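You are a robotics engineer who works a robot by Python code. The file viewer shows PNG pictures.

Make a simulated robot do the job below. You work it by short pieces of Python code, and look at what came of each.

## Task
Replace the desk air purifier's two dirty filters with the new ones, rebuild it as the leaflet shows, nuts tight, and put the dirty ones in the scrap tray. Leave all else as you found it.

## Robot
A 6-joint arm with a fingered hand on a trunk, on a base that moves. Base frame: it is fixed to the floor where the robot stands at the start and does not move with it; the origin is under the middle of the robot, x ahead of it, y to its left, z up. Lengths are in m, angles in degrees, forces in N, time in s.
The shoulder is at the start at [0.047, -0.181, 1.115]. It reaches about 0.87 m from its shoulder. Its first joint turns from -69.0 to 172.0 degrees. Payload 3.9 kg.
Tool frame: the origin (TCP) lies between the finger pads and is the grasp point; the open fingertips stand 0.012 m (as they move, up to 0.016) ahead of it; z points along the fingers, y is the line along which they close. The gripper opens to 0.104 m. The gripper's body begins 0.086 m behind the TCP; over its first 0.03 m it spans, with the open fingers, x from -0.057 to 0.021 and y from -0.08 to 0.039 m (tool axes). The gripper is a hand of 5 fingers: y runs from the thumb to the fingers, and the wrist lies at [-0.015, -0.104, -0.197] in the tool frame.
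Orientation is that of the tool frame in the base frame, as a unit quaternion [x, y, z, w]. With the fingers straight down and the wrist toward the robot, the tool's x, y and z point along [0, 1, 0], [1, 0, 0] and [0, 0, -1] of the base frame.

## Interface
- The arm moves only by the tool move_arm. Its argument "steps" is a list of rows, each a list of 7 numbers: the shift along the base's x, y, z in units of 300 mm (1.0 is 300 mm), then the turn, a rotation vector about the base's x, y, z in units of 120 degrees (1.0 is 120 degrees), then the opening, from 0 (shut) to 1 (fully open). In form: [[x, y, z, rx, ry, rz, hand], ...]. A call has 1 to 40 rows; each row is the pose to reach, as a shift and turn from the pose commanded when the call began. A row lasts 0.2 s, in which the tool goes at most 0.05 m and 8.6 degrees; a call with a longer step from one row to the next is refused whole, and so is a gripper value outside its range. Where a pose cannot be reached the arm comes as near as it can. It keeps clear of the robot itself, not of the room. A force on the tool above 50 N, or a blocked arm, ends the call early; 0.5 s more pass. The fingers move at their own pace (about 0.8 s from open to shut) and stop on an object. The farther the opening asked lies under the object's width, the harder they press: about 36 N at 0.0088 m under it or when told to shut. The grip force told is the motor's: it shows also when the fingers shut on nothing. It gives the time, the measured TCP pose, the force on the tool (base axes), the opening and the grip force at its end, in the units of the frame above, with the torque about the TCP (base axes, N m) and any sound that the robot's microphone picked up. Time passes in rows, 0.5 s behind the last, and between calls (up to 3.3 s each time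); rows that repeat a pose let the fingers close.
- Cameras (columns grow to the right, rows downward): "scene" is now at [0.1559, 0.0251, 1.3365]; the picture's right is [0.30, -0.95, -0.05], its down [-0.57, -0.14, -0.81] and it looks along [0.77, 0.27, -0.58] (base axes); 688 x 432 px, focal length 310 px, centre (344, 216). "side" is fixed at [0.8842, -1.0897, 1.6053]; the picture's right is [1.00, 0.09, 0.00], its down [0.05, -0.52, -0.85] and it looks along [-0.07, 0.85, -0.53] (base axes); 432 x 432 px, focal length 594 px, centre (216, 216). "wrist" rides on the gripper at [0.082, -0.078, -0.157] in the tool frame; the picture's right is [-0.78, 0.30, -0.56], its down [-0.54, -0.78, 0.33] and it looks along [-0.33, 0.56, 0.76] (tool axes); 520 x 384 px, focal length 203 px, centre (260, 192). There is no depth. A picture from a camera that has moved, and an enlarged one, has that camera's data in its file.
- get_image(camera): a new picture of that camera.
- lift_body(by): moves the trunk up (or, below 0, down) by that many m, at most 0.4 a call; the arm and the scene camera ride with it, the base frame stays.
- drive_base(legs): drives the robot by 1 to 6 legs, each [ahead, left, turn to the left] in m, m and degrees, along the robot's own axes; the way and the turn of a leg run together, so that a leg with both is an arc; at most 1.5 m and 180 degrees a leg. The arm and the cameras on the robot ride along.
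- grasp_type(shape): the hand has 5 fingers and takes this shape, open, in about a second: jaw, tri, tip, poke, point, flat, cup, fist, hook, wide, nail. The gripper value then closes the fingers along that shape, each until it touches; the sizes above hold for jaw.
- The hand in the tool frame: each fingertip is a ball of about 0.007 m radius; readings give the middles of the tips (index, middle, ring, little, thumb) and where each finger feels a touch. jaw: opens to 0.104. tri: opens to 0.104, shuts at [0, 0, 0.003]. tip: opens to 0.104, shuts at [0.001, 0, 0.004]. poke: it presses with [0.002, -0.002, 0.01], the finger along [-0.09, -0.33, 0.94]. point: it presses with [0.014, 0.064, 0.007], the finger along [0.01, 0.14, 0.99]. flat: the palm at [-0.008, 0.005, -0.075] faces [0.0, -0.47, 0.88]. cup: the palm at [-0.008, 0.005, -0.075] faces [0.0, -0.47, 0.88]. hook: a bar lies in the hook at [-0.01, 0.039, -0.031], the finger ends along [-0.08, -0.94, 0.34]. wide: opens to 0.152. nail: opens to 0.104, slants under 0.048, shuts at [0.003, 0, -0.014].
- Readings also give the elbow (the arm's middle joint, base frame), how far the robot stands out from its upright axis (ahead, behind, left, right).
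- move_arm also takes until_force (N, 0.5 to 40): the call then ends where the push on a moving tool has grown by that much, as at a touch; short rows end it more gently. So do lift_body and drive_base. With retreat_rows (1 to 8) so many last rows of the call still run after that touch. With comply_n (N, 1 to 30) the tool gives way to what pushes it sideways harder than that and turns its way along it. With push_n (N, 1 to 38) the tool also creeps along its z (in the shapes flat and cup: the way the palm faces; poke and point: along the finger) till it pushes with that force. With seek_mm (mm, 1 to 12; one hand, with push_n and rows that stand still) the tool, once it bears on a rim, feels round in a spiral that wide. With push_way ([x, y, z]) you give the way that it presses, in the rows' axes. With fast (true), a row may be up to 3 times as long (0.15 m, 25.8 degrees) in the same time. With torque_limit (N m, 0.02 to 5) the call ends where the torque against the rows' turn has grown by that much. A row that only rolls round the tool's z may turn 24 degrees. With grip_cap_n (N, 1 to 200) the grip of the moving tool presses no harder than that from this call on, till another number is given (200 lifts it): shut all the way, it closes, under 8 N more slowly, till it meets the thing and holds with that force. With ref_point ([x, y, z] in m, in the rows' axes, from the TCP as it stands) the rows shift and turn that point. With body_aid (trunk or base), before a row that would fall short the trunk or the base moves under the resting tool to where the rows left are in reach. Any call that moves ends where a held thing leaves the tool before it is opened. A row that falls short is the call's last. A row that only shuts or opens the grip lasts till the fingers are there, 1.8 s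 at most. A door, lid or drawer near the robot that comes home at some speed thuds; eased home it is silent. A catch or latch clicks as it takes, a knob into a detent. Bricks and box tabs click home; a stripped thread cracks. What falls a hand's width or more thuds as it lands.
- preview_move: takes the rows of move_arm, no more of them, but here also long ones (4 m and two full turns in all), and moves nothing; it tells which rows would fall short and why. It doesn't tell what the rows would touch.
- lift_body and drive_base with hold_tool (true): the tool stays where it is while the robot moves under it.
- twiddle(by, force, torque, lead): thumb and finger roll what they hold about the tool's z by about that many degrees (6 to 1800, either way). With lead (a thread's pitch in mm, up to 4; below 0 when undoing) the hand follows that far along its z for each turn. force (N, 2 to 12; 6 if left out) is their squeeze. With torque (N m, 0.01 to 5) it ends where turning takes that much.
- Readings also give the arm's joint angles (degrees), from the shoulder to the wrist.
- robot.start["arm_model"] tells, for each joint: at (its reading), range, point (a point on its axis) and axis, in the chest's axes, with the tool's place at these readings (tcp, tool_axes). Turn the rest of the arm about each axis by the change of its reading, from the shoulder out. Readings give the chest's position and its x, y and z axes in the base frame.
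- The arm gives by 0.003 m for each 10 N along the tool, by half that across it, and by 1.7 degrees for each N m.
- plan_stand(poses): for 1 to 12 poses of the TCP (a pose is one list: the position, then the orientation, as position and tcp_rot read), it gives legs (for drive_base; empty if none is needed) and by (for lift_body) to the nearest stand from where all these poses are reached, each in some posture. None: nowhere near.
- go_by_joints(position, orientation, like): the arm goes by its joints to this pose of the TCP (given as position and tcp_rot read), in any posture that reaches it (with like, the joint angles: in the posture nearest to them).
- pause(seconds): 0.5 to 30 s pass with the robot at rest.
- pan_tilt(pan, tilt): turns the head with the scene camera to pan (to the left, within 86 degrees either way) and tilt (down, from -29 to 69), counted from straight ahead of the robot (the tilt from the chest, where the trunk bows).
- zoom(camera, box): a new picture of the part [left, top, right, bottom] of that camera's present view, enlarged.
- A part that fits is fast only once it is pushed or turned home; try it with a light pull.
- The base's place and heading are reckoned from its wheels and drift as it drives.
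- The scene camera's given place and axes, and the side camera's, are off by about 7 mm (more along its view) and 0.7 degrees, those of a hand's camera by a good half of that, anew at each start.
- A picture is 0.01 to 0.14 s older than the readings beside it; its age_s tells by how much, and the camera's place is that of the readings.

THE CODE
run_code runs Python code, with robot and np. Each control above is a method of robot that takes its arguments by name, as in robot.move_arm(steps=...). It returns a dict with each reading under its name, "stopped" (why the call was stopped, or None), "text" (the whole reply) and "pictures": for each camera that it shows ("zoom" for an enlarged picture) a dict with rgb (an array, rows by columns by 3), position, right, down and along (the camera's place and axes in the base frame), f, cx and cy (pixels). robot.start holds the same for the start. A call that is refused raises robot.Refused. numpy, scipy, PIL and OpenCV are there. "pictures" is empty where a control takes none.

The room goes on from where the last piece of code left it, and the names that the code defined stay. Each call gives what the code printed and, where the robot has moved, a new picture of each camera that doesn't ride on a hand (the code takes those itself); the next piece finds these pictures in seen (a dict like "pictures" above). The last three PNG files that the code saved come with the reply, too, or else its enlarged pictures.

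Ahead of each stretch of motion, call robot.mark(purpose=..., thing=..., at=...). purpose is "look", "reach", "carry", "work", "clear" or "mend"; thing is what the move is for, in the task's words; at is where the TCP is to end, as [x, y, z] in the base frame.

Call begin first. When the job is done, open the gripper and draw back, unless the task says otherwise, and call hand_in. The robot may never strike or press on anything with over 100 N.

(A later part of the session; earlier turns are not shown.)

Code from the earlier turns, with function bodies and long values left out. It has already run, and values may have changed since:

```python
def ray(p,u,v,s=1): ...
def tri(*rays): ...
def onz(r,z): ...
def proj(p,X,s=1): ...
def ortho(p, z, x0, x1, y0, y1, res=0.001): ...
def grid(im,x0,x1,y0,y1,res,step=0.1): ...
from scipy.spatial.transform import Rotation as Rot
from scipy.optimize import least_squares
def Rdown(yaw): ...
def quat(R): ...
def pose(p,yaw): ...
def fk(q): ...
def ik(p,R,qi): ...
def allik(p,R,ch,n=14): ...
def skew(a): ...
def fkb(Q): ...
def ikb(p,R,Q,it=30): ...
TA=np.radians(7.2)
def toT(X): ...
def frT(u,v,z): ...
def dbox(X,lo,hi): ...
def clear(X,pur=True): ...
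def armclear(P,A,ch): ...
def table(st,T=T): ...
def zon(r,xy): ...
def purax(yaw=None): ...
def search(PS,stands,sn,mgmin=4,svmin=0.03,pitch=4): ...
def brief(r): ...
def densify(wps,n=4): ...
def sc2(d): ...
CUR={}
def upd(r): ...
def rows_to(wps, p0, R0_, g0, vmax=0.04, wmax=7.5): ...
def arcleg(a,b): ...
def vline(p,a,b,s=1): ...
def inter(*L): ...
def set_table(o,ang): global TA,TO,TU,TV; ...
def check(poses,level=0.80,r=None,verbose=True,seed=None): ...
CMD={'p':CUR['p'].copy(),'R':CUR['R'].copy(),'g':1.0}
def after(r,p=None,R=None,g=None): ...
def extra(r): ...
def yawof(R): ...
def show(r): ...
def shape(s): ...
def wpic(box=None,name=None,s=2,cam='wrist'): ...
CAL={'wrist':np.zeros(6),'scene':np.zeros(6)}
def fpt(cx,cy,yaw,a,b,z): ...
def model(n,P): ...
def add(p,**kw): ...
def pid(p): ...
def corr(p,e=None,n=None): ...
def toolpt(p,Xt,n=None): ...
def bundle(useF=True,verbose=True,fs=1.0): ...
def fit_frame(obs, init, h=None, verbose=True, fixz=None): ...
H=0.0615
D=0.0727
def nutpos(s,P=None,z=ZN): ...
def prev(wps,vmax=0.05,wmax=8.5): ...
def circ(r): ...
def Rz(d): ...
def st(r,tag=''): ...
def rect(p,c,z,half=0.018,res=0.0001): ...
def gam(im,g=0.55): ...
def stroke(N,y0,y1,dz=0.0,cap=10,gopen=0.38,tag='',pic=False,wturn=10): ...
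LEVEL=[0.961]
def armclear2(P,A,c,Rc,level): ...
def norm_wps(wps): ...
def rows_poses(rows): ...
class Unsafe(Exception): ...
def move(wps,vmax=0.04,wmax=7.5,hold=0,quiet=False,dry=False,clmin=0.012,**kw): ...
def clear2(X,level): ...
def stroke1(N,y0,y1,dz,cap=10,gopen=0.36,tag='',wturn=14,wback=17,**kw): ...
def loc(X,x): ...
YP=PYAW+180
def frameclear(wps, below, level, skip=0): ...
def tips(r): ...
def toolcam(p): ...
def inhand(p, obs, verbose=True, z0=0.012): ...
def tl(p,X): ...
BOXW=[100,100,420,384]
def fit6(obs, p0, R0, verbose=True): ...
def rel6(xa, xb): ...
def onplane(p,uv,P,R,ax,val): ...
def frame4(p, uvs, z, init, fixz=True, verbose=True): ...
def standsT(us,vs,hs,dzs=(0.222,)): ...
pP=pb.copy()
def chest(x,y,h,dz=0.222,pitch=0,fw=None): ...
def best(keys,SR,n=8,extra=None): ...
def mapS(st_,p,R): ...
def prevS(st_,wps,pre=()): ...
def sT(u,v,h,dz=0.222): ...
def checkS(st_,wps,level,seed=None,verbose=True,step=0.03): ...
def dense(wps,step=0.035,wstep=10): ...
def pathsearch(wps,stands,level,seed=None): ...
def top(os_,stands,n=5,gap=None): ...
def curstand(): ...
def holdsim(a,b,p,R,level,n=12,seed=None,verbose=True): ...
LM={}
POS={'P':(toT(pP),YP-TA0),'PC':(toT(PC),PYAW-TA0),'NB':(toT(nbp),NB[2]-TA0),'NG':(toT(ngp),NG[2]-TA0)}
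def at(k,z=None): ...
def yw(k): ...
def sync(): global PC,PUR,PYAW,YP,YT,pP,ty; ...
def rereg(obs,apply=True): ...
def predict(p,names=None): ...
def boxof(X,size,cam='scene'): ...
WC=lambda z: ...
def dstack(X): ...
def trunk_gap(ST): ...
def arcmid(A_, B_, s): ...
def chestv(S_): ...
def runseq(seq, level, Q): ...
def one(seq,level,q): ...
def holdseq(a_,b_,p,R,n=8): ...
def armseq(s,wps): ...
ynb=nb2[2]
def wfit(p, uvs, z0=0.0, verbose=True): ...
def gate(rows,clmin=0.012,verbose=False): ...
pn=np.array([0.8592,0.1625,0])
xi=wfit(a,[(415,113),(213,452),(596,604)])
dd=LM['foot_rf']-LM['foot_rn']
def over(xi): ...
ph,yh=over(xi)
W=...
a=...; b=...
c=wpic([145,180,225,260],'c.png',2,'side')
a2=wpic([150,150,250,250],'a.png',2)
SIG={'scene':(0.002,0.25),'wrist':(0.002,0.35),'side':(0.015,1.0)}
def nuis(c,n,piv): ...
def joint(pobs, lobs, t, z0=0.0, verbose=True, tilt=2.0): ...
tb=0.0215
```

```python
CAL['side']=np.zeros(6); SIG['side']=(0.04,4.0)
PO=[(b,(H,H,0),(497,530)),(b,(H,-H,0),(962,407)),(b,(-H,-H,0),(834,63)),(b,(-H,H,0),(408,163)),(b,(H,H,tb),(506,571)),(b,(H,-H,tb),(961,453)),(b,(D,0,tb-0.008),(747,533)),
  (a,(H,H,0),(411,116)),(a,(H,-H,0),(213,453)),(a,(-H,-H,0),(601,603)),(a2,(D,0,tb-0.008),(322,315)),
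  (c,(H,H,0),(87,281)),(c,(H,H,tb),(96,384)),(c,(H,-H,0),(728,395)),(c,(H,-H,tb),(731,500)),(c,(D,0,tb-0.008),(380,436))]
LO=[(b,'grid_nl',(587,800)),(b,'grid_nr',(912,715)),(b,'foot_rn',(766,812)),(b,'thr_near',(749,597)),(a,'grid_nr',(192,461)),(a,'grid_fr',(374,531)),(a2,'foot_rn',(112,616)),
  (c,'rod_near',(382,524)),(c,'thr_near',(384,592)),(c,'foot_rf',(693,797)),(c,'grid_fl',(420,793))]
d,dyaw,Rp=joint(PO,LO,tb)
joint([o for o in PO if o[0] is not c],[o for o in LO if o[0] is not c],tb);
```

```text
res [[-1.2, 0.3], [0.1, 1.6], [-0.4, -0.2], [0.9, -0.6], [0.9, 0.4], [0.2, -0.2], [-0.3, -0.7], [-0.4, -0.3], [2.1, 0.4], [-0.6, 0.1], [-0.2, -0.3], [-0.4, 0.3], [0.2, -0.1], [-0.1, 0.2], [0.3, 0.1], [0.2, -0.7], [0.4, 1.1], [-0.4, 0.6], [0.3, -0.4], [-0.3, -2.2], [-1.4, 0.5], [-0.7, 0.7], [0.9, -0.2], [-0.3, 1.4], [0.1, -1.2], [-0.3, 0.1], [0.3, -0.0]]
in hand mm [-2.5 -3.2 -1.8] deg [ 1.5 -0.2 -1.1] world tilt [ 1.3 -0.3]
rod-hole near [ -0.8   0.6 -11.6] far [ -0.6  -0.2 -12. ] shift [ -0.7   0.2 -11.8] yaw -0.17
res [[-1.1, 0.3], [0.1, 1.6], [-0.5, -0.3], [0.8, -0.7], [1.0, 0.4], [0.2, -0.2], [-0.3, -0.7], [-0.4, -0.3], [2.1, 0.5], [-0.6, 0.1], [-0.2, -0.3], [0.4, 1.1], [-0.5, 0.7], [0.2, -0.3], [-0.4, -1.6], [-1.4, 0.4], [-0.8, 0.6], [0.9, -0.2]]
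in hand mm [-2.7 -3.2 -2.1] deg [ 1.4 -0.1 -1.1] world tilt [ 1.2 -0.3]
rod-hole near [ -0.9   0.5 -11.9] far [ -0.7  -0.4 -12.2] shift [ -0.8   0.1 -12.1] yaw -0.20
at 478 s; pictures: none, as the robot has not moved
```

```python
robot.mark(purpose='carry',thing='new blue filter',at=[ph[0],ph[1],0.837])
ph=CMD['p']*[1,1,0]+d*[1,1,0]; yh=yawof(CMD['R'])+dyaw
r=move([(ph+[0,0,1.0],yh),(ph+[0,0,0.978],yh)],vmax=0.003,until_force=2.5,hold=2); tips(r)
a=wpic(BOXW,'a.png',2); c=wpic([145,180,225,260],'c.png',2,'side')
```

```text
t 481.2 p [ 0.772  -0.0758  0.9784] yaw 159.6 z-axis [-0.003  0.    -1.   ] F [0.3, 0.4, -1.5] T [0.03, -0.02, 0.01] w 0.0057 gf 15.9 q [3.0, 36.7, 0.0, 121.2, 67.3, -89.4, -39.1]
    mean force: [-0.02, -0.14, -0.52]
    fingertips: [[0.0078, 0.0074, 0.0036], [-0.0107, 0.0077, 0.0029], [-0.0252, -0.0047, -0.0658], [-0.0369, -0.0054, -0.0708], [-0.0006, -0.0147, 0.0026]]
    touch: [[0.0081, 0.0033, 0.0042], [-0.0085, 0.0031, 0.003], -, -, [0.0001, -0.0091, 0.0035]]
    joints allow a turn about the tool's z of: [70.0, -30.0]
   tips [[0.0078, 0.0074, 0.0036], [-0.0107, 0.0077, 0.0029], [-0.0252, -0.0047, -0.0658], [-0.0006, -0.0147, 0.0026]] ['touch: [[0.0081, 0.0033, 0.0042], [-0.0085, 0.0031, 0.003], -, -, [0.0001, -0.0091, 0.0035]]'] F [-0.02, -0.14, -0.52] w 0.0057 gf 15.9 p [ 0.772  -0.0758  0.9784]
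at 481 s; pictures: scene, side, a.png, c.png
```

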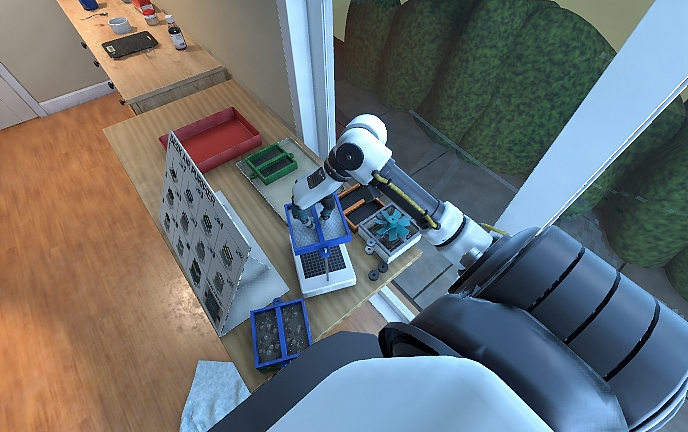

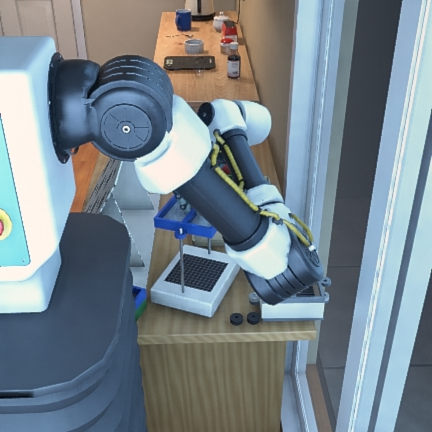

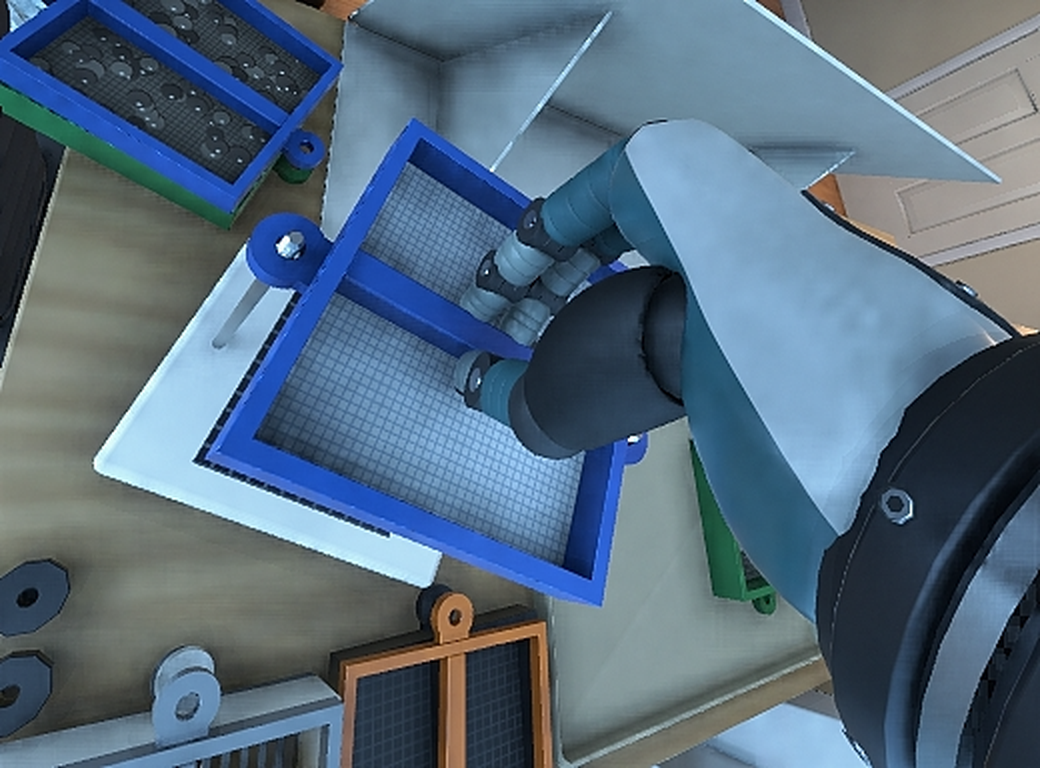

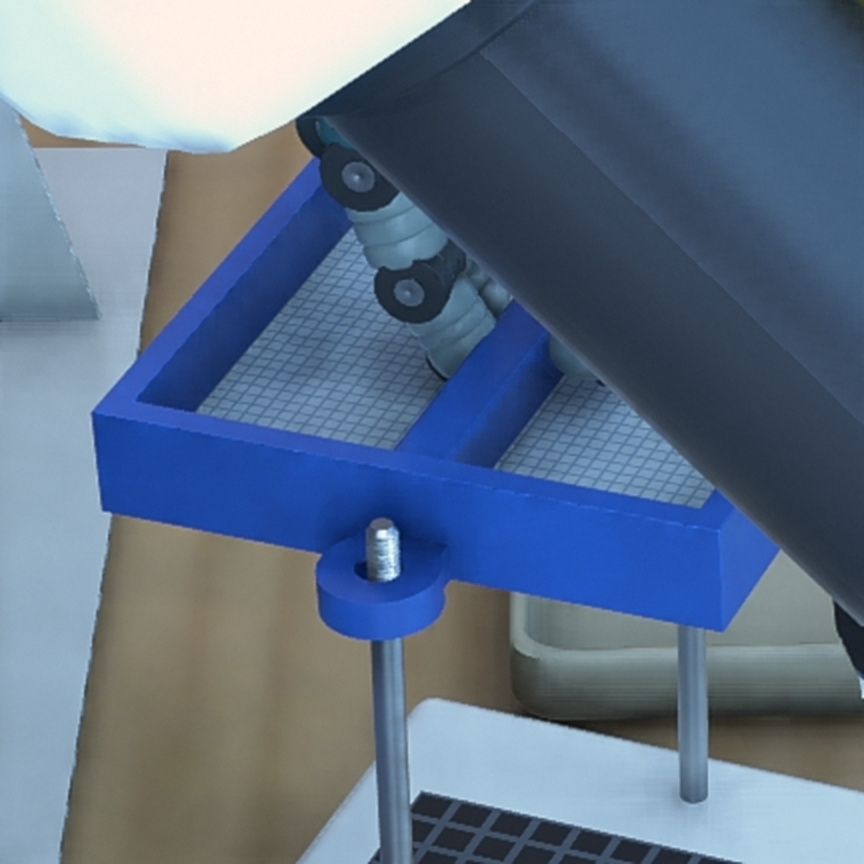

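```python
ph=ph+np.array([0.0007,0,0])
r=move([(ph+[0,0,0.85],yh)],vmax=0.01,until_force=4,quiet=True); tips(r)
if not r['stopped']:
    r=move([(ph+[0,0,0.832],yh)],vmax=0.004,until_force=4); tips(r)
a=wpic(BOXW,'a.png',2); c=wpic([145,230,245,330],'c.png',2,'side'); HB=boxof(pP+[0,0,0.88],100); b=wpic(HB,'b.png',2,'scene')
```

```text
tips [[0.0078, 0.0074, 0.0036], [-0.0085, 0.0082, 0.0045], [-0.0252, -0.0047, -0.0658], [-0.0012, -0.0137, 0.002]] ['touch: [[0.0081, 0.0028, 0.0042], [-0.0092, 0.0031, 0.0042], -, -, [-0.0014, -0.0097, 0.003]]'] F [0.6, 0.9, -1.0] w 0.0056 gf 16.1 p [ 0.7731 -0.0755  0.851 ]
t 488.8 p [ 0.7739 -0.0755  0.8383] yaw 159.5 z-axis [-0.003  0.001 -1.   ] F [0.7, 0.8, -0.4] T [0.01, 0.05, -0.01] w 0.0057 gf 16.1 q [0.0, 23.0, 0.0, 101.4, 55.4, -81.8, -60.3]
    fingertips: [[0.0078, 0.0074, 0.0036], [-0.0085, 0.0082, 0.0045], [-0.0252, -0.0047, -0.0658], [-0.0369, -0.0054, -0.0708], [-0.0012, -0.0137, 0.002]]
    touch: [[0.0066, 0.0024, 0.0044], [-0.0095, 0.0031, 0.0034], -, -, [-0.0015, -0.0094, 0.0029]]
    joints allow a turn about the tool's z of: [70.0, -50.0]
    stopped in row 5: the force on the tool changed by as much as was asked; the commanded pose now lies on the row's line, as far along as the tool got
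   tips [[0.0078, 0.0074, 0.0036], [-0.0085, 0.0082, 0.0045], [-0.0252, -0.0047, -0.0658], [-0.0012, -0.0137, 0.002]] ['touch: [[0.0066, 0.0024, 0.0044], [-0.0095, 0.0031, 0.0034], -, -, [-0.0015, -0.0094, 0.0029]]'] F [0.7, 0.8, -0.4] w 0.0057 gf 16.1 p [ 0.7739 -0.0755  0.8383]
at 489 s; pictures: scene, side, a.png, c.png, b.png
```

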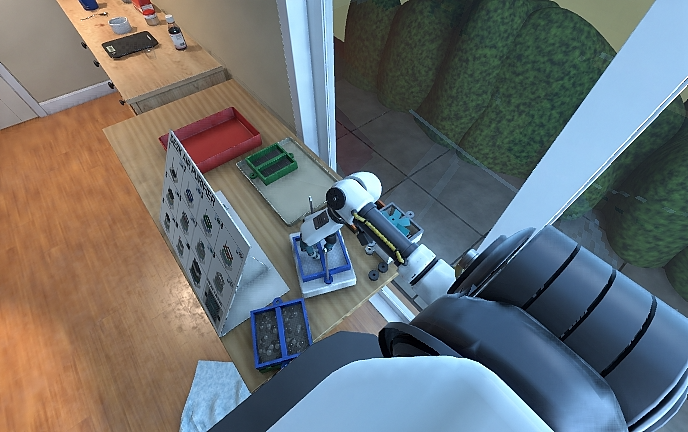

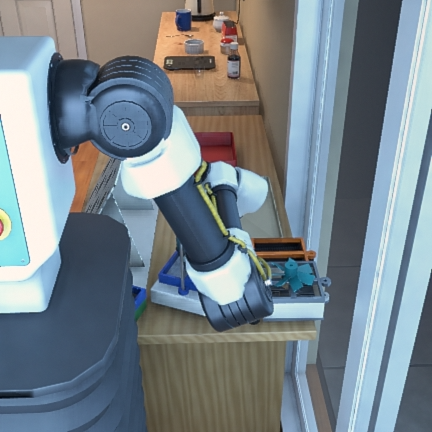

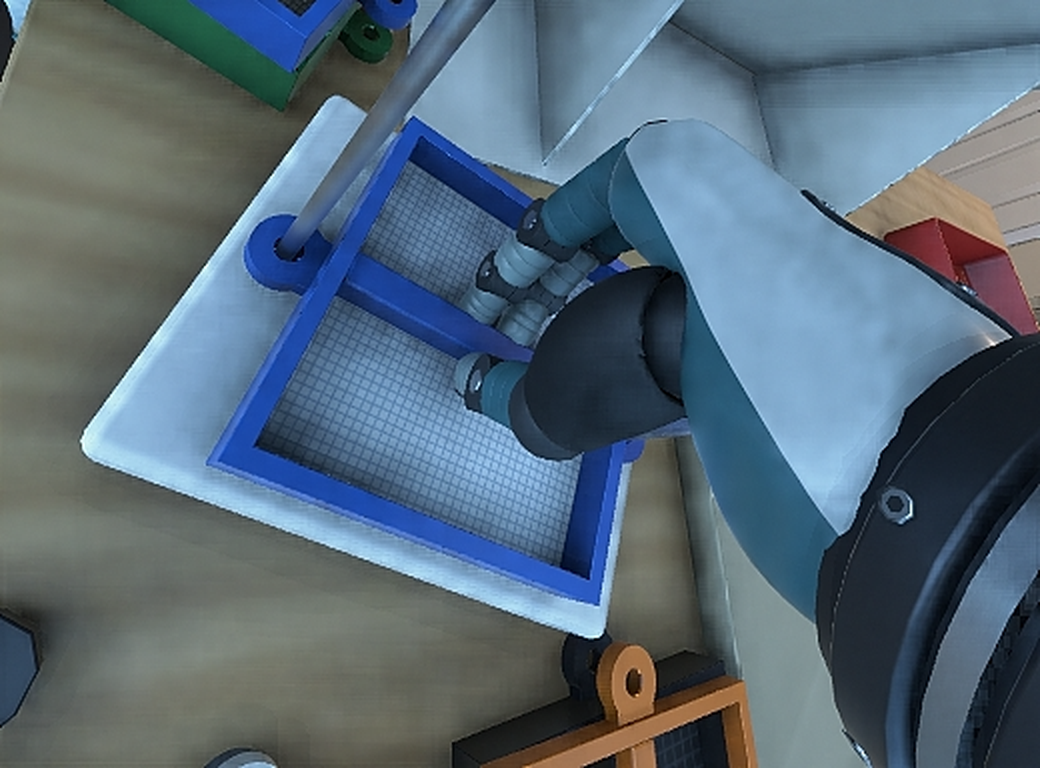

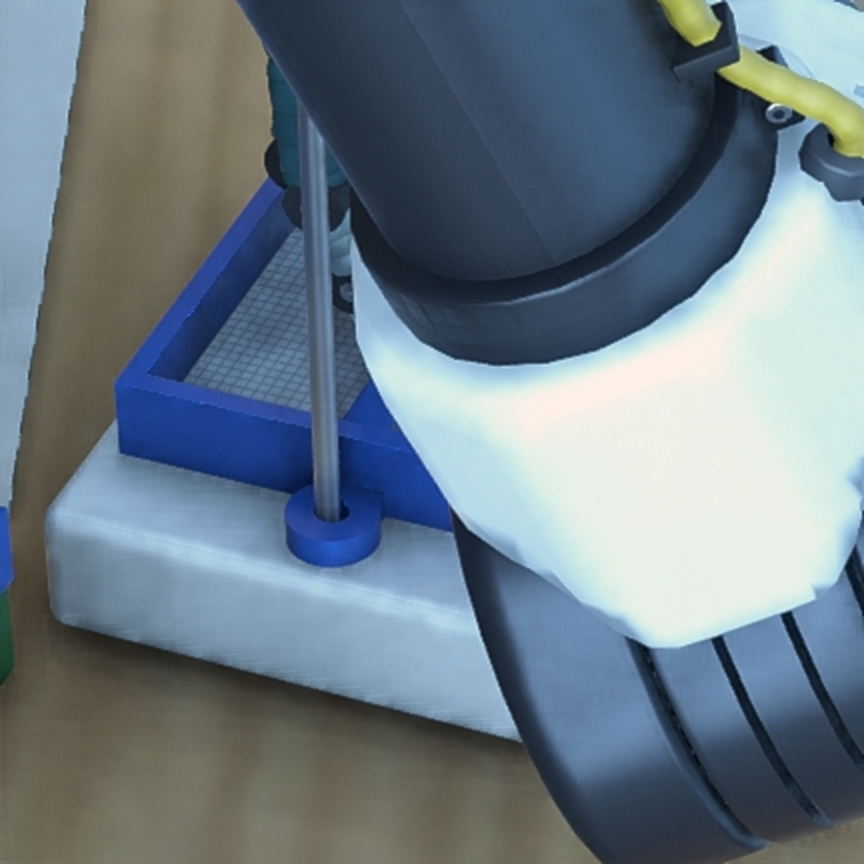

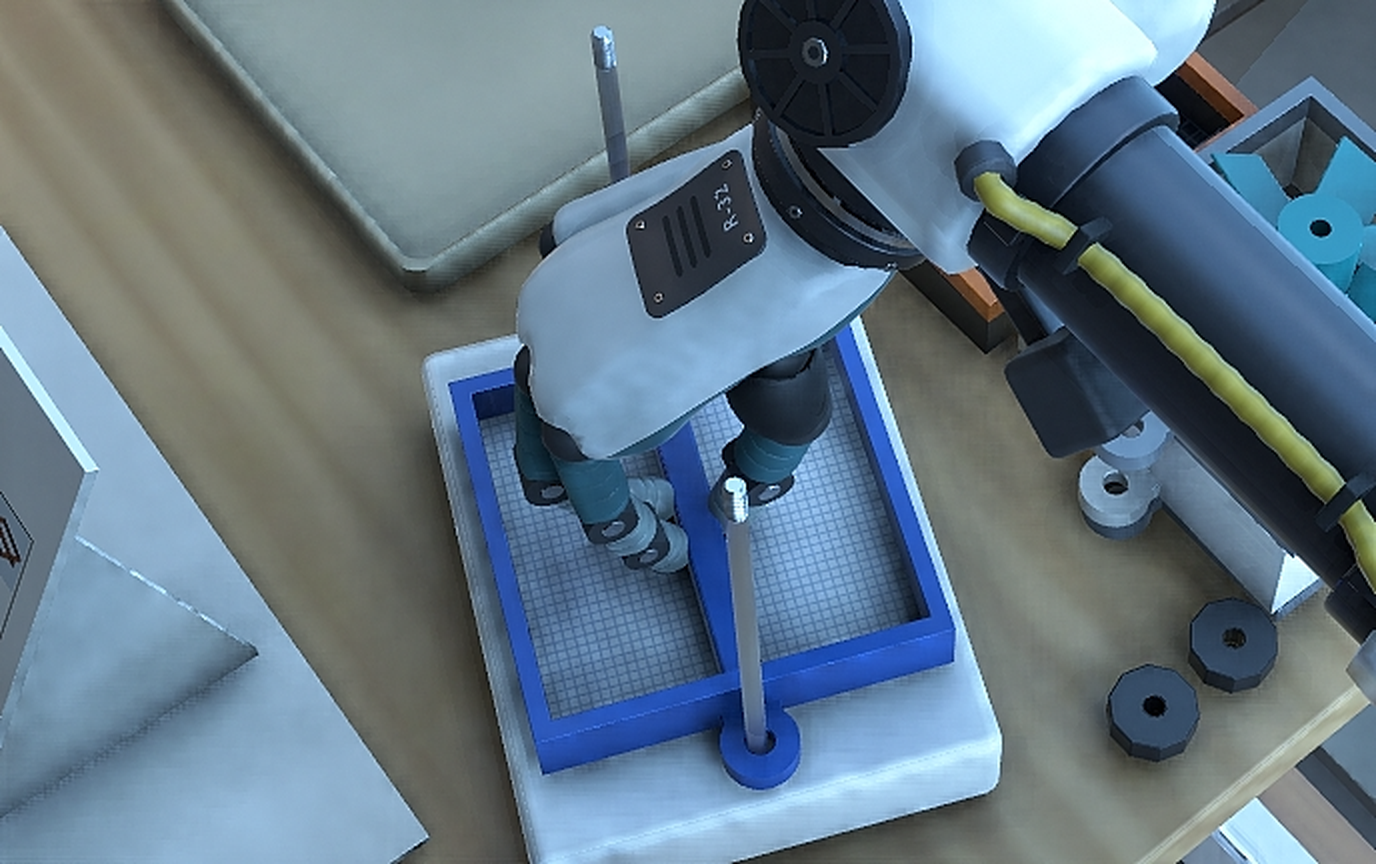

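```python
LEVEL[0]=0.841
for k in ('grid_fl','grid_fr','grid_nr','grid_nl'): LM.pop(k)
ngp=at('NG',0); yng=yw('NG'); Snow=curstand(); dTA=np.degrees(TA)-3.45
def route(u,v,h,de,zM,uM=0.395,verbose=True):
    S3=sT(u,v,h+dTA); S3b=sT(u,v-de,h+dTA); M=frT(uM,0.538-de,zM); M3=frT(uM,0.538,zM)
    print(u,v,h,de,zM)
    q=one(armseq(Snow,[(pP+[0,0,0.84],YP),(pP+[0,0,0.995],YP),(frT(0.36,0.24,0.997),130),(frT(0.395,0.36,0.95),100),(M,yng)]),0.841,CUR['r']['joint angles'])
    q=one(holdseq(Snow,S3b,M,yng,12),0.841,q)
    q=one([(np.array(S3b)+(np.array(S3)-np.array(S3b))*s,M+(M3-M)*s,yng) for s in np.linspace(0,1,6)],0.841,q)
    q=one(armseq(S3,[(M3,yng),(ngp+[0,0,0.86],yng),(ngp+[0,0,0.810],yng)]),0.841,q)
route(0.215,-0.24,145,0.13,0.87); route(0.21,-0.235,144,0.13,0.87); route(0.21,-0.24,146,0.14,0.86)
```

```text
0.215 -0.24 145 0.13 0.87
{'err': 0.0, 'cl': 0.044, 'mg': 22.646, 'sv': 0.053, 'sc': 21.95, 'gap': 0.036} [ 44.  12.   0.  40.  16. -48. -12.]
{'err': 0.0, 'cl': 0.039, 'mg': 34.95, 'sv': 0.053, 'sc': 21.95, 'gap': 0.036} [ -1.  54.   0.  60.  34. -41.  40.]
{'err': 0.0, 'cl': 0.039, 'mg': 58.346, 'sv': 0.055, 'sc': 53.648, 'gap': 0.034} [ -1.  54.   0.  60.  34. -41.  40.]
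{'err': 0.0, 'cl': 0.039, 'mg': 40.544, 'sv': 0.042, 'sc': 53.648, 'gap': 0.034} [ 11.  45.   0.  43.  30. -33.  29.]
0.21 -0.235 144 0.13 0.87
{'err': 0.0, 'cl': 0.044, 'mg': 22.646, 'sv': 0.053, 'sc': 21.95, 'gap': 0.036} [ 44.  12.   0.  40.  16. -48. -12.]
{'err': 0.0, 'cl': 0.039, 'mg': 34.95, 'sv': 0.053, 'sc': 21.95, 'gap': 0.036} [ -1.  54.   0.  61.  34. -41.  40.]
{'err': 0.0, 'cl': 0.039, 'mg': 59.376, 'sv': 0.057, 'sc': 53.342, 'gap': 0.028} [ -1.  54.   0.  61.  34. -41.  40.]
{'err': 0.0, 'cl': 0.039, 'mg': 42.145, 'sv': 0.044, 'sc': 53.342, 'gap': 0.028} [ 10.  45.   0.  44.  30. -34.  30.]
0.21 -0.24 146 0.14 0.86
{'err': 0.0, 'cl': 0.044, 'mg': 22.646, 'sv': 0.06, 'sc': 22.13, 'gap': 0.036} [ 41.  12.   0.  43.  16. -49. -12.]
{'err': 0.0, 'cl': 0.031, 'mg': 35.13, 'sv': 0.052, 'sc': 22.13, 'gap': 0.036} [ -3.  54.   0.  58.  35. -38.  41.]
{'err': 0.0, 'cl': 0.031, 'mg': 56.455, 'sv': 0.052, 'sc': 52.009, 'gap': 0.031} [ -3.  54.   0.  58.  35. -38.  41.]
{'err': 0.0, 'cl': 0.046, 'mg': 41.404, 'sv': 0.041, 'sc': 51.558, 'gap': 0.031} [  8.  47.   0.  43.  32. -33.  30.]
at 489 s; pictures: none, as the robot has not moved
```

```python
pc_=CMD['p'].copy()
robot.mark(purpose='clear',thing='new blue filter',at=[pc_[0],pc_[1],0.995])
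r=move([(pc_,CMD['R'],0.28)],quiet=True); tips(r)
r=move([(pc_+[0,0,0.03],YP),(pc_*[1,1,0]+[0,0,0.975],YP)],vmax=0.035,quiet=True)
robot.mark(purpose='reach',thing='new green filter',at=[ngp[0],ngp[1],0.811])
M=frT(0.395,0.538-0.13,0.87)
r=move([(frT(0.32,0.165,0.998),152),(frT(0.365,0.245,0.997),128),(frT(0.395,0.36,0.95),100),(M,yng)],vmax=0.04)
S3b=sT(0.215,-0.37,145+dTA); leg=arcleg(curstand(),S3b); print(leg)
r=robot.drive_base(legs=[leg],hold_tool=True); after(r); show(r); print(r['robot x, y, heading'],S3b)
L1=wpic(boxof(frT(0.28,0.25,0.83),190),'a.png',2,'scene'); predict(L1); a=wpic(BOXW,'b.png',2)
```

```text
tips [[0.0093, 0.0224, 0.0041], [-0.0093, 0.0226, 0.0041], [-0.0256, -0.0072, -0.0559], [-0.0001, -0.0224, 0.0028]] [] F [-0.19, 0.01, 0.2] w 0.0292 gf 0.1 p [ 0.7744 -0.0755  0.8378]
t 495.4 p [0.851  0.1899 0.8681] yaw 93.9 z-axis [ 0.002 -0.002 -1.   ] F [-0.8, 0.3, 0.2] T [-0.01, -0.03, 0.02] w 0.0292 gf 0.0 q [42.5, 12.0, 0.0, 42.8, 15.4, -49.5, -11.2]
    fingertips: [[0.0093, 0.0224, 0.0041], [-0.0093, 0.0226, 0.0041], [-0.0252, -0.0072, -0.0554], [-0.0361, -0.0083, -0.0617], [-0.0001, -0.0224, 0.0028]]
    joints allow a turn about the tool's z of: [60.0, -20.0]
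[-0.19803440474760745, -0.09489399038914671, 51.17350821924501]
t 503.2 p [0.8725 0.1873 0.8675] yaw 92.4 z-axis [-0.002 -0.006 -1.   ] F [-0.5, -0.5, 0.2] T [0.02, 0.0, -0.02] w 0.0292 gf 0.0 q [-2.3, 54.6, 0.0, 62.1, 33.8, -41.3, 42.1]
    fingertips: [[0.0093, 0.0224, 0.0041], [-0.0093, 0.0226, 0.0041], [-0.0252, -0.0072, -0.0554], [-0.0361, -0.0083, -0.0617], [-0.0001, -0.0224, 0.0028]]
[0.7261, -0.5929, 144.0] (np.float64(0.721776408758055), np.float64(-0.5985296347073973), np.float64(145.273508219245), 0.222)
{'foot_near': (521, 606), 'foot_far': (618, 150), 'nut1': (838, 820), 'nut2': (902, 829), 'mount_fl': (957, 603), 'mount_nl': (964, 800), 'orange_fl': (930, 443), 'orange_fr': (1130, 477), 'ng_fl': (785, 100), 'ng_nl': (781, 212), 'ng_fr': (948, 120), 'leaf_top': (464, 310), 'rod_near': (701, 531), 'foot_front': (226, 549), 'corner': (155, 766), 'rod_far': (828, 336), 'foot_rf': (770, 503), 'foot_rn': (658, 680), 'thr_near': (697, 546), 'thr_far': (823, 353)}
at 503 s; pictures: scene, side, a.png, b.png
```

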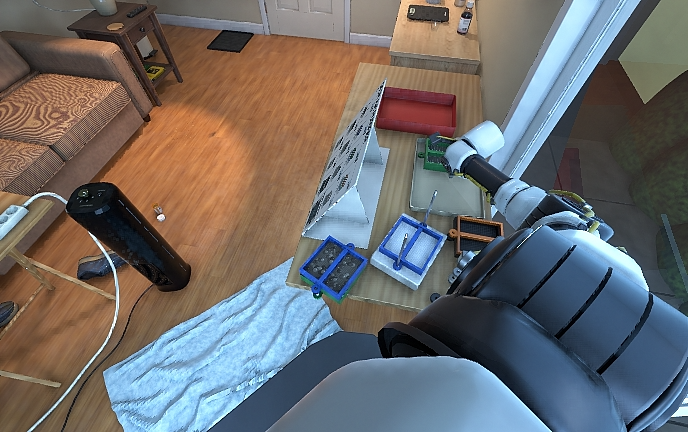

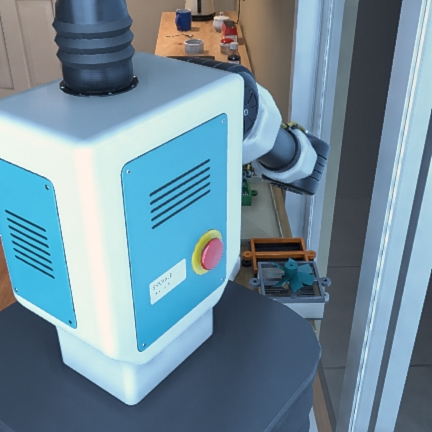

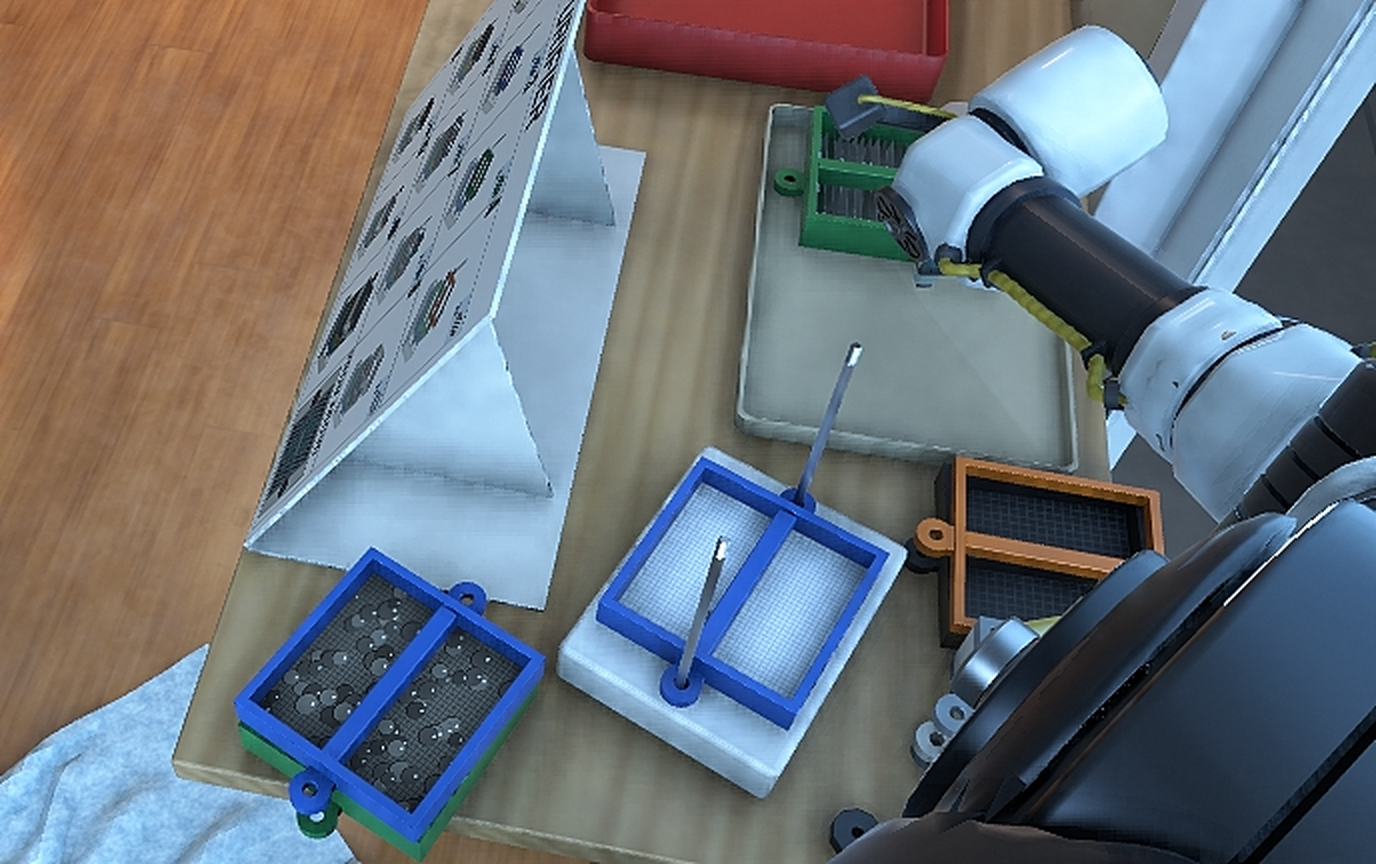

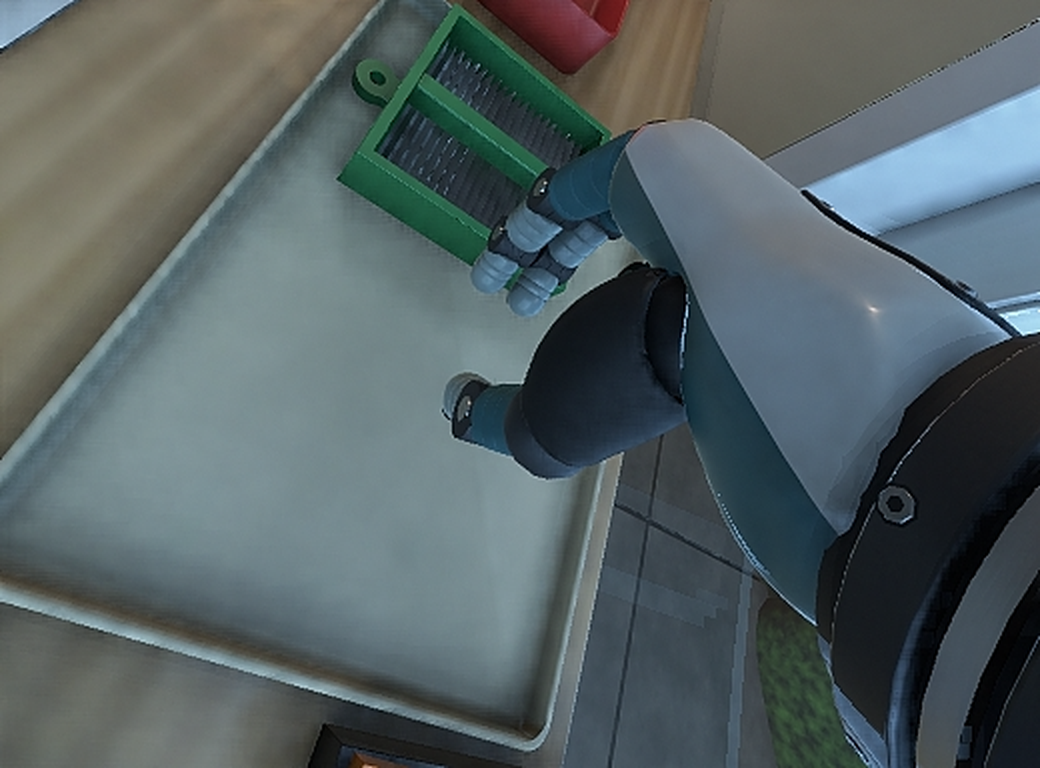

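```python
rereg([(L1,'foot_near',(544,610)),(L1,'foot_far',(646,153)),(L1,'orange_fl',(955,456)),(L1,'orange_fr',(1160,491)),(L1,'ng_fl',(814,106)),(L1,'ng_nl',(805,216)),(L1,'leaf_top',(491,316)),(L1,'rod_near',(722,539)),(L1,'rod_far',(856,346)),(L1,'foot_front',(246,548)),(L1,'corner',(174,762))])
Snow=curstand(); bT=toT(np.r_[Snow[:2],0]); hT=Snow[2]-np.degrees(TA); print(bT,hT)
sd=wpic(None,None,1,'side'); sc_=wpic(None,None,1,'scene')
def torob(Xt):
    dlt=Xt[:2]-bT[:2]; t=np.radians(hT); return np.array([dlt[0]*np.cos(t)+dlt[1]*np.sin(t),-dlt[0]*np.sin(t)+dlt[1]*np.cos(t)])
for z in (1.0,1.05,1.1,1.15):
    o=[]
    for uv in [(232,281),(265,295),(300,312),(321,350),(305,395),(265,430),(15,303),(0,312)]:
        o_,d_=ray(sd,uv[0],uv[1],1); X=o_+d_*(z-o_[2])/d_[2]; o.append(torob(X-np.array([0.464,-0.247,0])).round(2).tolist())
    h_=[]
    for uv in [(225,420),(305,345),(340,331),(380,334)]:
        o_,d_=ray(corr(sc_),uv[0],uv[1],1); X=o_+d_*(z-o_[2])/d_[2]; h_.append(torob(toT(X)).round(2).tolist())
    print(z,o,'\n    head',h_)
print(CUR['r']['stands out'])
b=wpic([190,300,430,432],'a.png',2,'scene')
```

```text
table [ 0.4924 -0.2388  2.5299] turn -1.19 res mm {'foot_near': (-1.5, 0.1), 'foot_far': (-1.0, 0.9), 'orange_fl': (-0.1, -1.5), 'orange_fr': (-2.3, 0.3), 'ng_fl': (0.3, 0.4), 'ng_nl': (2.9, 2.5), 'leaf_top': (0.0, -1.4), 'rod_near': (1.5, -0.5), 'rod_far': (-0.1, -0.5), 'foot_front': (1.0, -0.3), 'corner': (-0.2, 0.9)}
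purifier moved by [ 0.0126 -0.0017  0.    ]
[ 0.2178 -0.3641  0.    ] 141.4700634627376
1.0 [[0.06, -0.33], [-0.01, -0.34], [-0.07, -0.35], [-0.14, -0.3], [-0.17, -0.22], [-0.17, -0.14], [0.27, -0.06], [0.26, -0.03]] 
    head [[0.17, 0.07], [0.18, -0.08], [0.16, -0.14], [0.12, -0.19]]
1.05 [[0.01, -0.28], [-0.04, -0.29], [-0.1, -0.3], [-0.17, -0.26], [-0.2, -0.18], [-0.19, -0.11], [0.21, -0.03], [0.2, -0.01]] 
    head [[0.16, 0.06], [0.17, -0.08], [0.15, -0.13], [0.11, -0.18]]
1.1 [[-0.03, -0.24], [-0.08, -0.24], [-0.13, -0.25], [-0.19, -0.21], [-0.22, -0.14], [-0.22, -0.08], [0.15, -0.01], [0.14, 0.02]] 
    head [[0.15, 0.04], [0.16, -0.08], [0.14, -0.12], [0.1, -0.16]]
1.15 [[-0.07, -0.19], [-0.12, -0.2], [-0.17, -0.2], [-0.22, -0.17], [-0.24, -0.1], [-0.24, -0.04], [0.09, 0.02], [0.09, 0.04]] 
    head [[0.14, 0.03], [0.15, -0.07], [0.13, -0.12], [0.1, -0.15]]
[0.388, 0.317, 0.29, 0.776]
at 503 s; pictures: a.png
```

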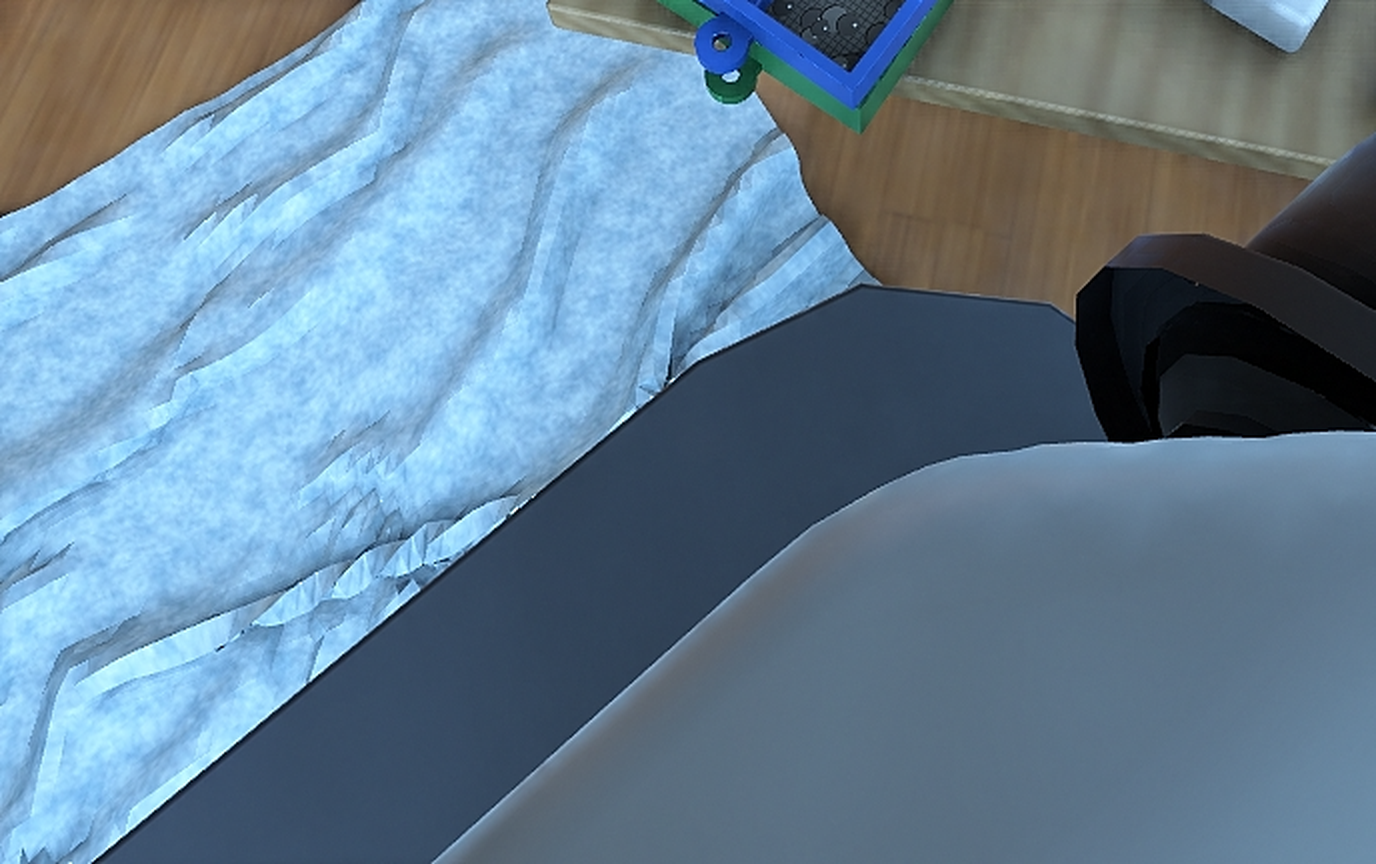

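```python
half=[[0.16,0],[0.16,0.04],[0.158,0.075],[0.14,0.12],[0.105,0.16],[0.05,0.18],[0,0.188],[-0.06,0.195],[-0.12,0.2],[-0.18,0.2],[-0.22,0.17],[-0.245,0.1],[-0.245,0]]
TP_=np.array(half+[[x,-y] for x,y in half])
ngp=at('NG',0); yng=yw('NG'); print(toT(CUR['p']),toT(ngp))
S3=sT(0.213,-0.24,Snow[2]); dp=np.r_[np.array(S3[:2])-np.array(Snow[:2]),0]
q=one([(np.array(Snow)+(np.array(S3)-np.array(Snow))*s,CUR['p']+dp*s,CUR['R']) for s in np.linspace(0,1,6)],0.841,CUR['r']['joint angles'])
q=one(armseq(S3,[(CUR['p']+dp,CUR['R']),(ngp+[0,0,0.84],yng),(ngp+[0,0,0.810],yng)]),0.841,q)
leg=arcleg(Snow,S3); print(leg)
r=robot.drive_base(legs=[leg]); after(r); show(r); print(r['robot x, y, heading'],S3)
L1=wpic(boxof(frT(0.28,0.25,0.83),220),'a.png',2,'scene'); predict(L1); a=wpic(BOXW,'b.png',2)
```

```text
[0.3985 0.4089 0.8675] [0.39   0.5364 0.    ]
{'err': 0.0, 'cl': 0.033, 'mg': 59.291, 'sv': 0.056, 'sc': 52.279, 'gap': 0.036} [ -2.  54.   0.  61.  34. -41.  42.]
{'err': 0.0, 'cl': 0.037, 'mg': 40.336, 'sv': 0.041, 'sc': 52.279, 'gap': 0.036} [ 11.  45.   0.  42.  31. -33.  29.]
[0.08106528017888996, -0.09407017986170788, 0.0]
t 505.0 p [0.8647 0.3145 0.8659] yaw 92.4 z-axis [-0.004 -0.008 -1.   ] F [-0.5, 0.5, 0.5] T [-0.01, 0.01, 0.0] w 0.0292 gf 0.0 q [-2.1, 54.5, 0.0, 61.8, 33.9, -41.3, 41.9]
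    fingertips: [[0.0093, 0.0224, 0.0041], [-0.0093, 0.0226, 0.0041], [-0.0252, -0.0072, -0.0554], [-0.0361, -0.0083, -0.0617], [-0.0001, -0.0224, 0.0028]]
[0.7173, -0.4704, 143.9] (np.float64(0.7158098750847237), np.float64(-0.4691466496658615), 144.0, 0.222)
{'foot_near': (528, 597), 'foot_far': (629, 136), 'nut1': (826, 831), 'nut2': (887, 842), 'mount_fl': (943, 617), 'mount_nl': (948, 827), 'orange_fl': (918, 443), 'orange_fr': (1108, 482), 'ng_fl': (786, 93), 'ng_nl': (781, 205), 'ng_fr': (938, 115), 'leaf_top': (469, 371), 'rod_near': (697, 584), 'foot_front': (252, 533), 'corner': (176, 756), 'rod_far': (825, 376), 'foot_rf': (765, 503), 'foot_rn': (655, 687), 'thr_near': (693, 595), 'thr_far': (819, 389)}
at 505 s; pictures: scene, side, a.png, b.png
```

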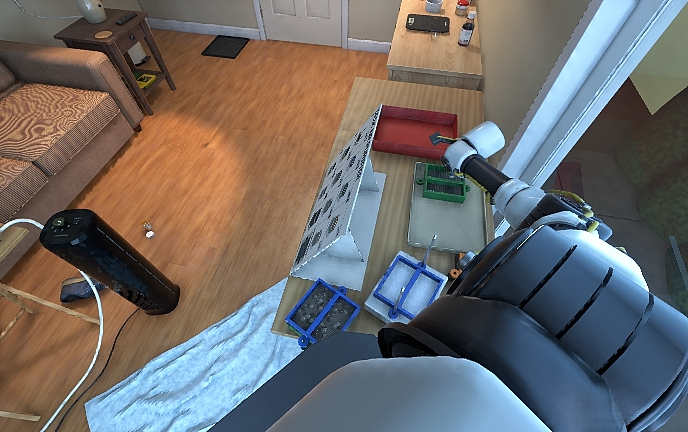

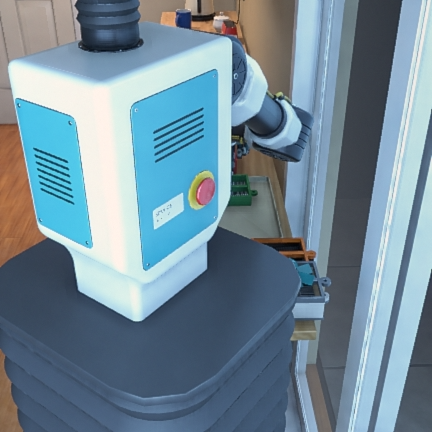

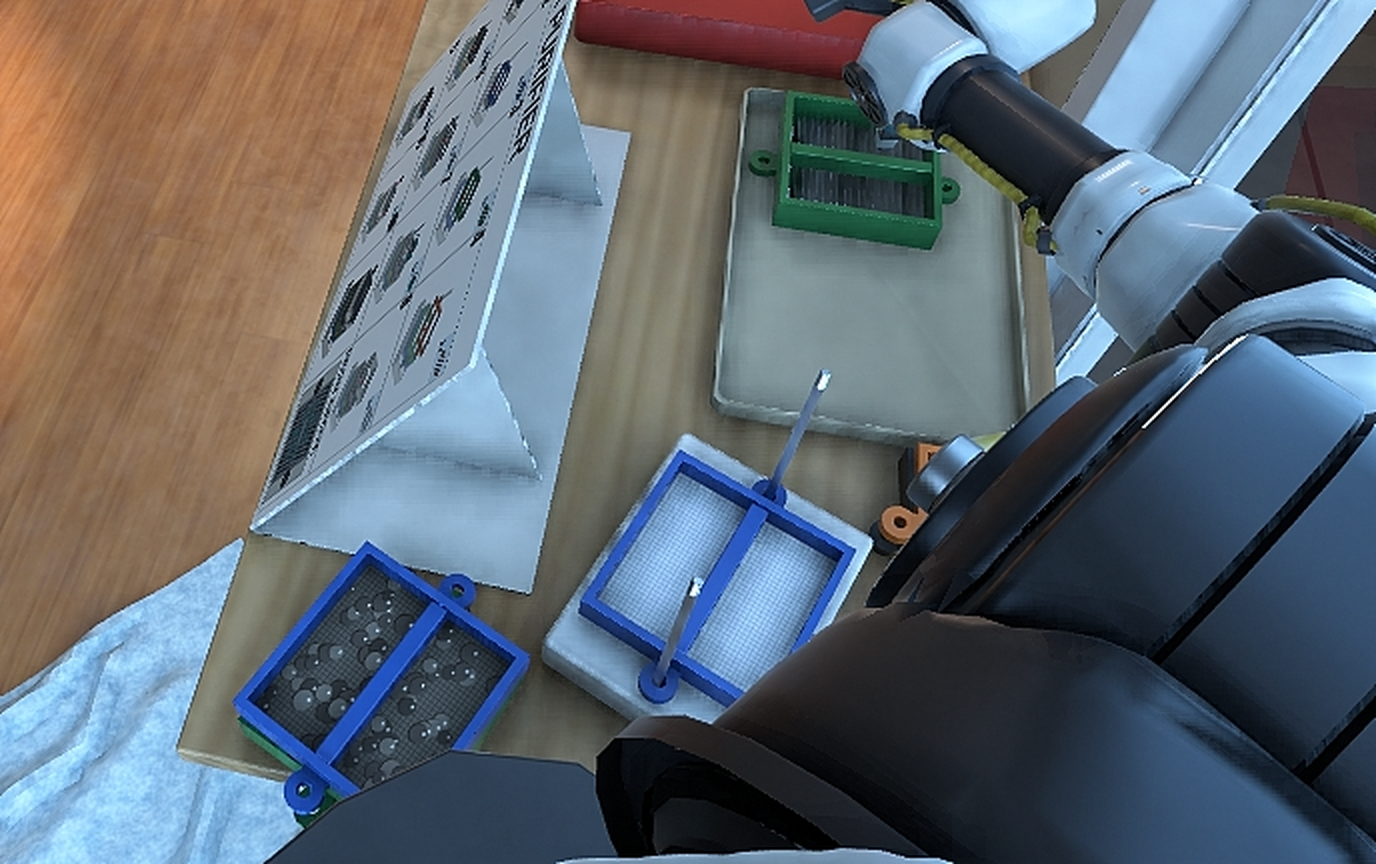

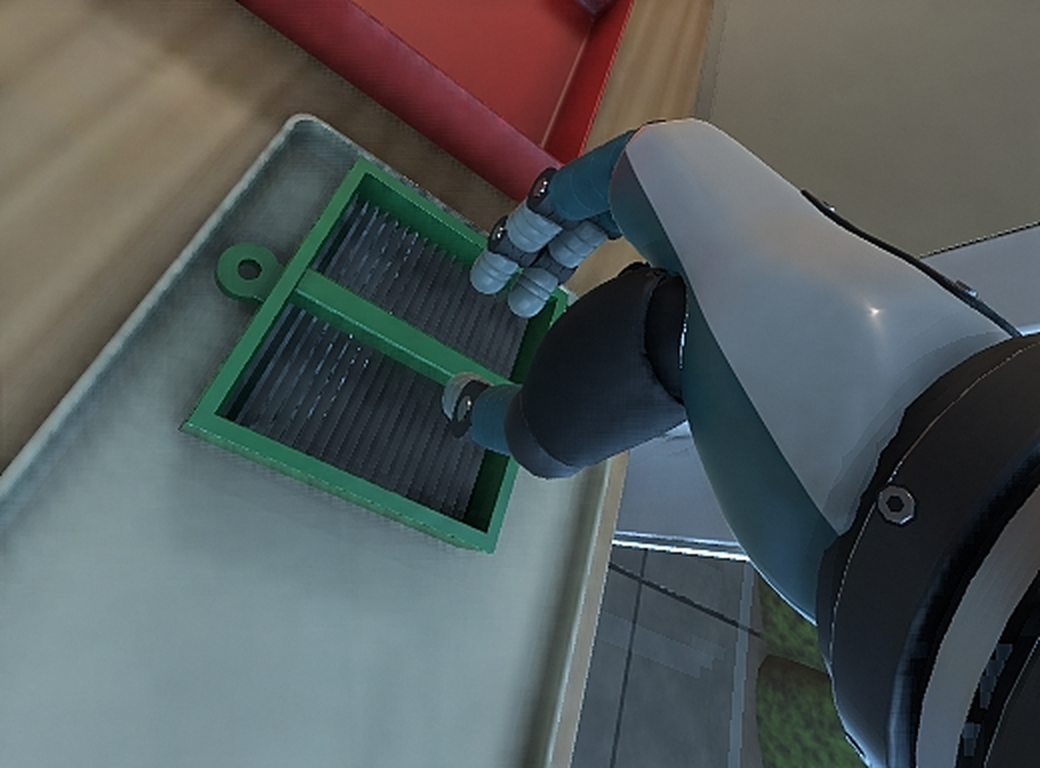

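```python
rereg([(L1,'foot_near',(530,593)),(L1,'foot_far',(631,132)),(L1,'ng_fl',(786,91)),(L1,'ng_nl',(778,199)),(L1,'leaf_top',(471,367)),(L1,'rod_near',(697,580)),(L1,'rod_far',(824,373)),(L1,'foot_front',(252,529)),(L1,'corner',(178,750))])
xh=wfit(a,[(361,156),(190,425),(493,553),(569,293)],0.05)
Xg=CUR['p']+CUR['R']@xh[:3]; yg=yawof(CUR['R'])-np.degrees(xh[3]); print(Xg,yg,at('NG',0),yw('NG'))
pn=Xg*[1,1,0]-Rdown(yg)@np.array([-0.0005,-0.001,0]); zg=0.8110
r=move([(pn+[0,0,0.845],yg,0.28),(pn+[0,0,0.828],yg,0.28)],vmax=0.02,quiet=True); tips(r)
a=wpic(BOXW,'a.png',2)
```

```text
table [ 0.4918 -0.2356  2.5436] turn 0.01 res mm {'foot_near': (-1.1, 0.0), 'foot_far': (-1.2, 1.0), 'ng_fl': (0.3, -0.7), 'ng_nl': (2.3, 2.9), 'leaf_top': (-0.5, -0.8), 'rod_near': (0.3, -0.8), 'rod_far': (0.2, -1.0), 'foot_front': (0.6, 0.1), 'corner': (-0.2, 0.7)}
purifier moved by [-0.0006  0.0032  0.    ]
tool mm [ 4.5  6.3 53.3] deg -0.4 res [-0.7  0.8 -1.  -1.2  2.4 -0.5 -0.8  1.7]
[0.8597 0.3202 0.8125] 92.82391821321771 [0.8577 0.3175 0.    ] 92.68812893867917
   tips [[0.0093, 0.0224, 0.0041], [-0.0093, 0.0226, 0.0041], [-0.0252, -0.0072, -0.0554], [-0.0001, -0.0224, 0.0028]] [] F [0.0, 0.5, 0.0] w 0.0292 gf 0.1 p [0.8572 0.3208 0.831 ]
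at 507 s; pictures: scene, side, a.png
```

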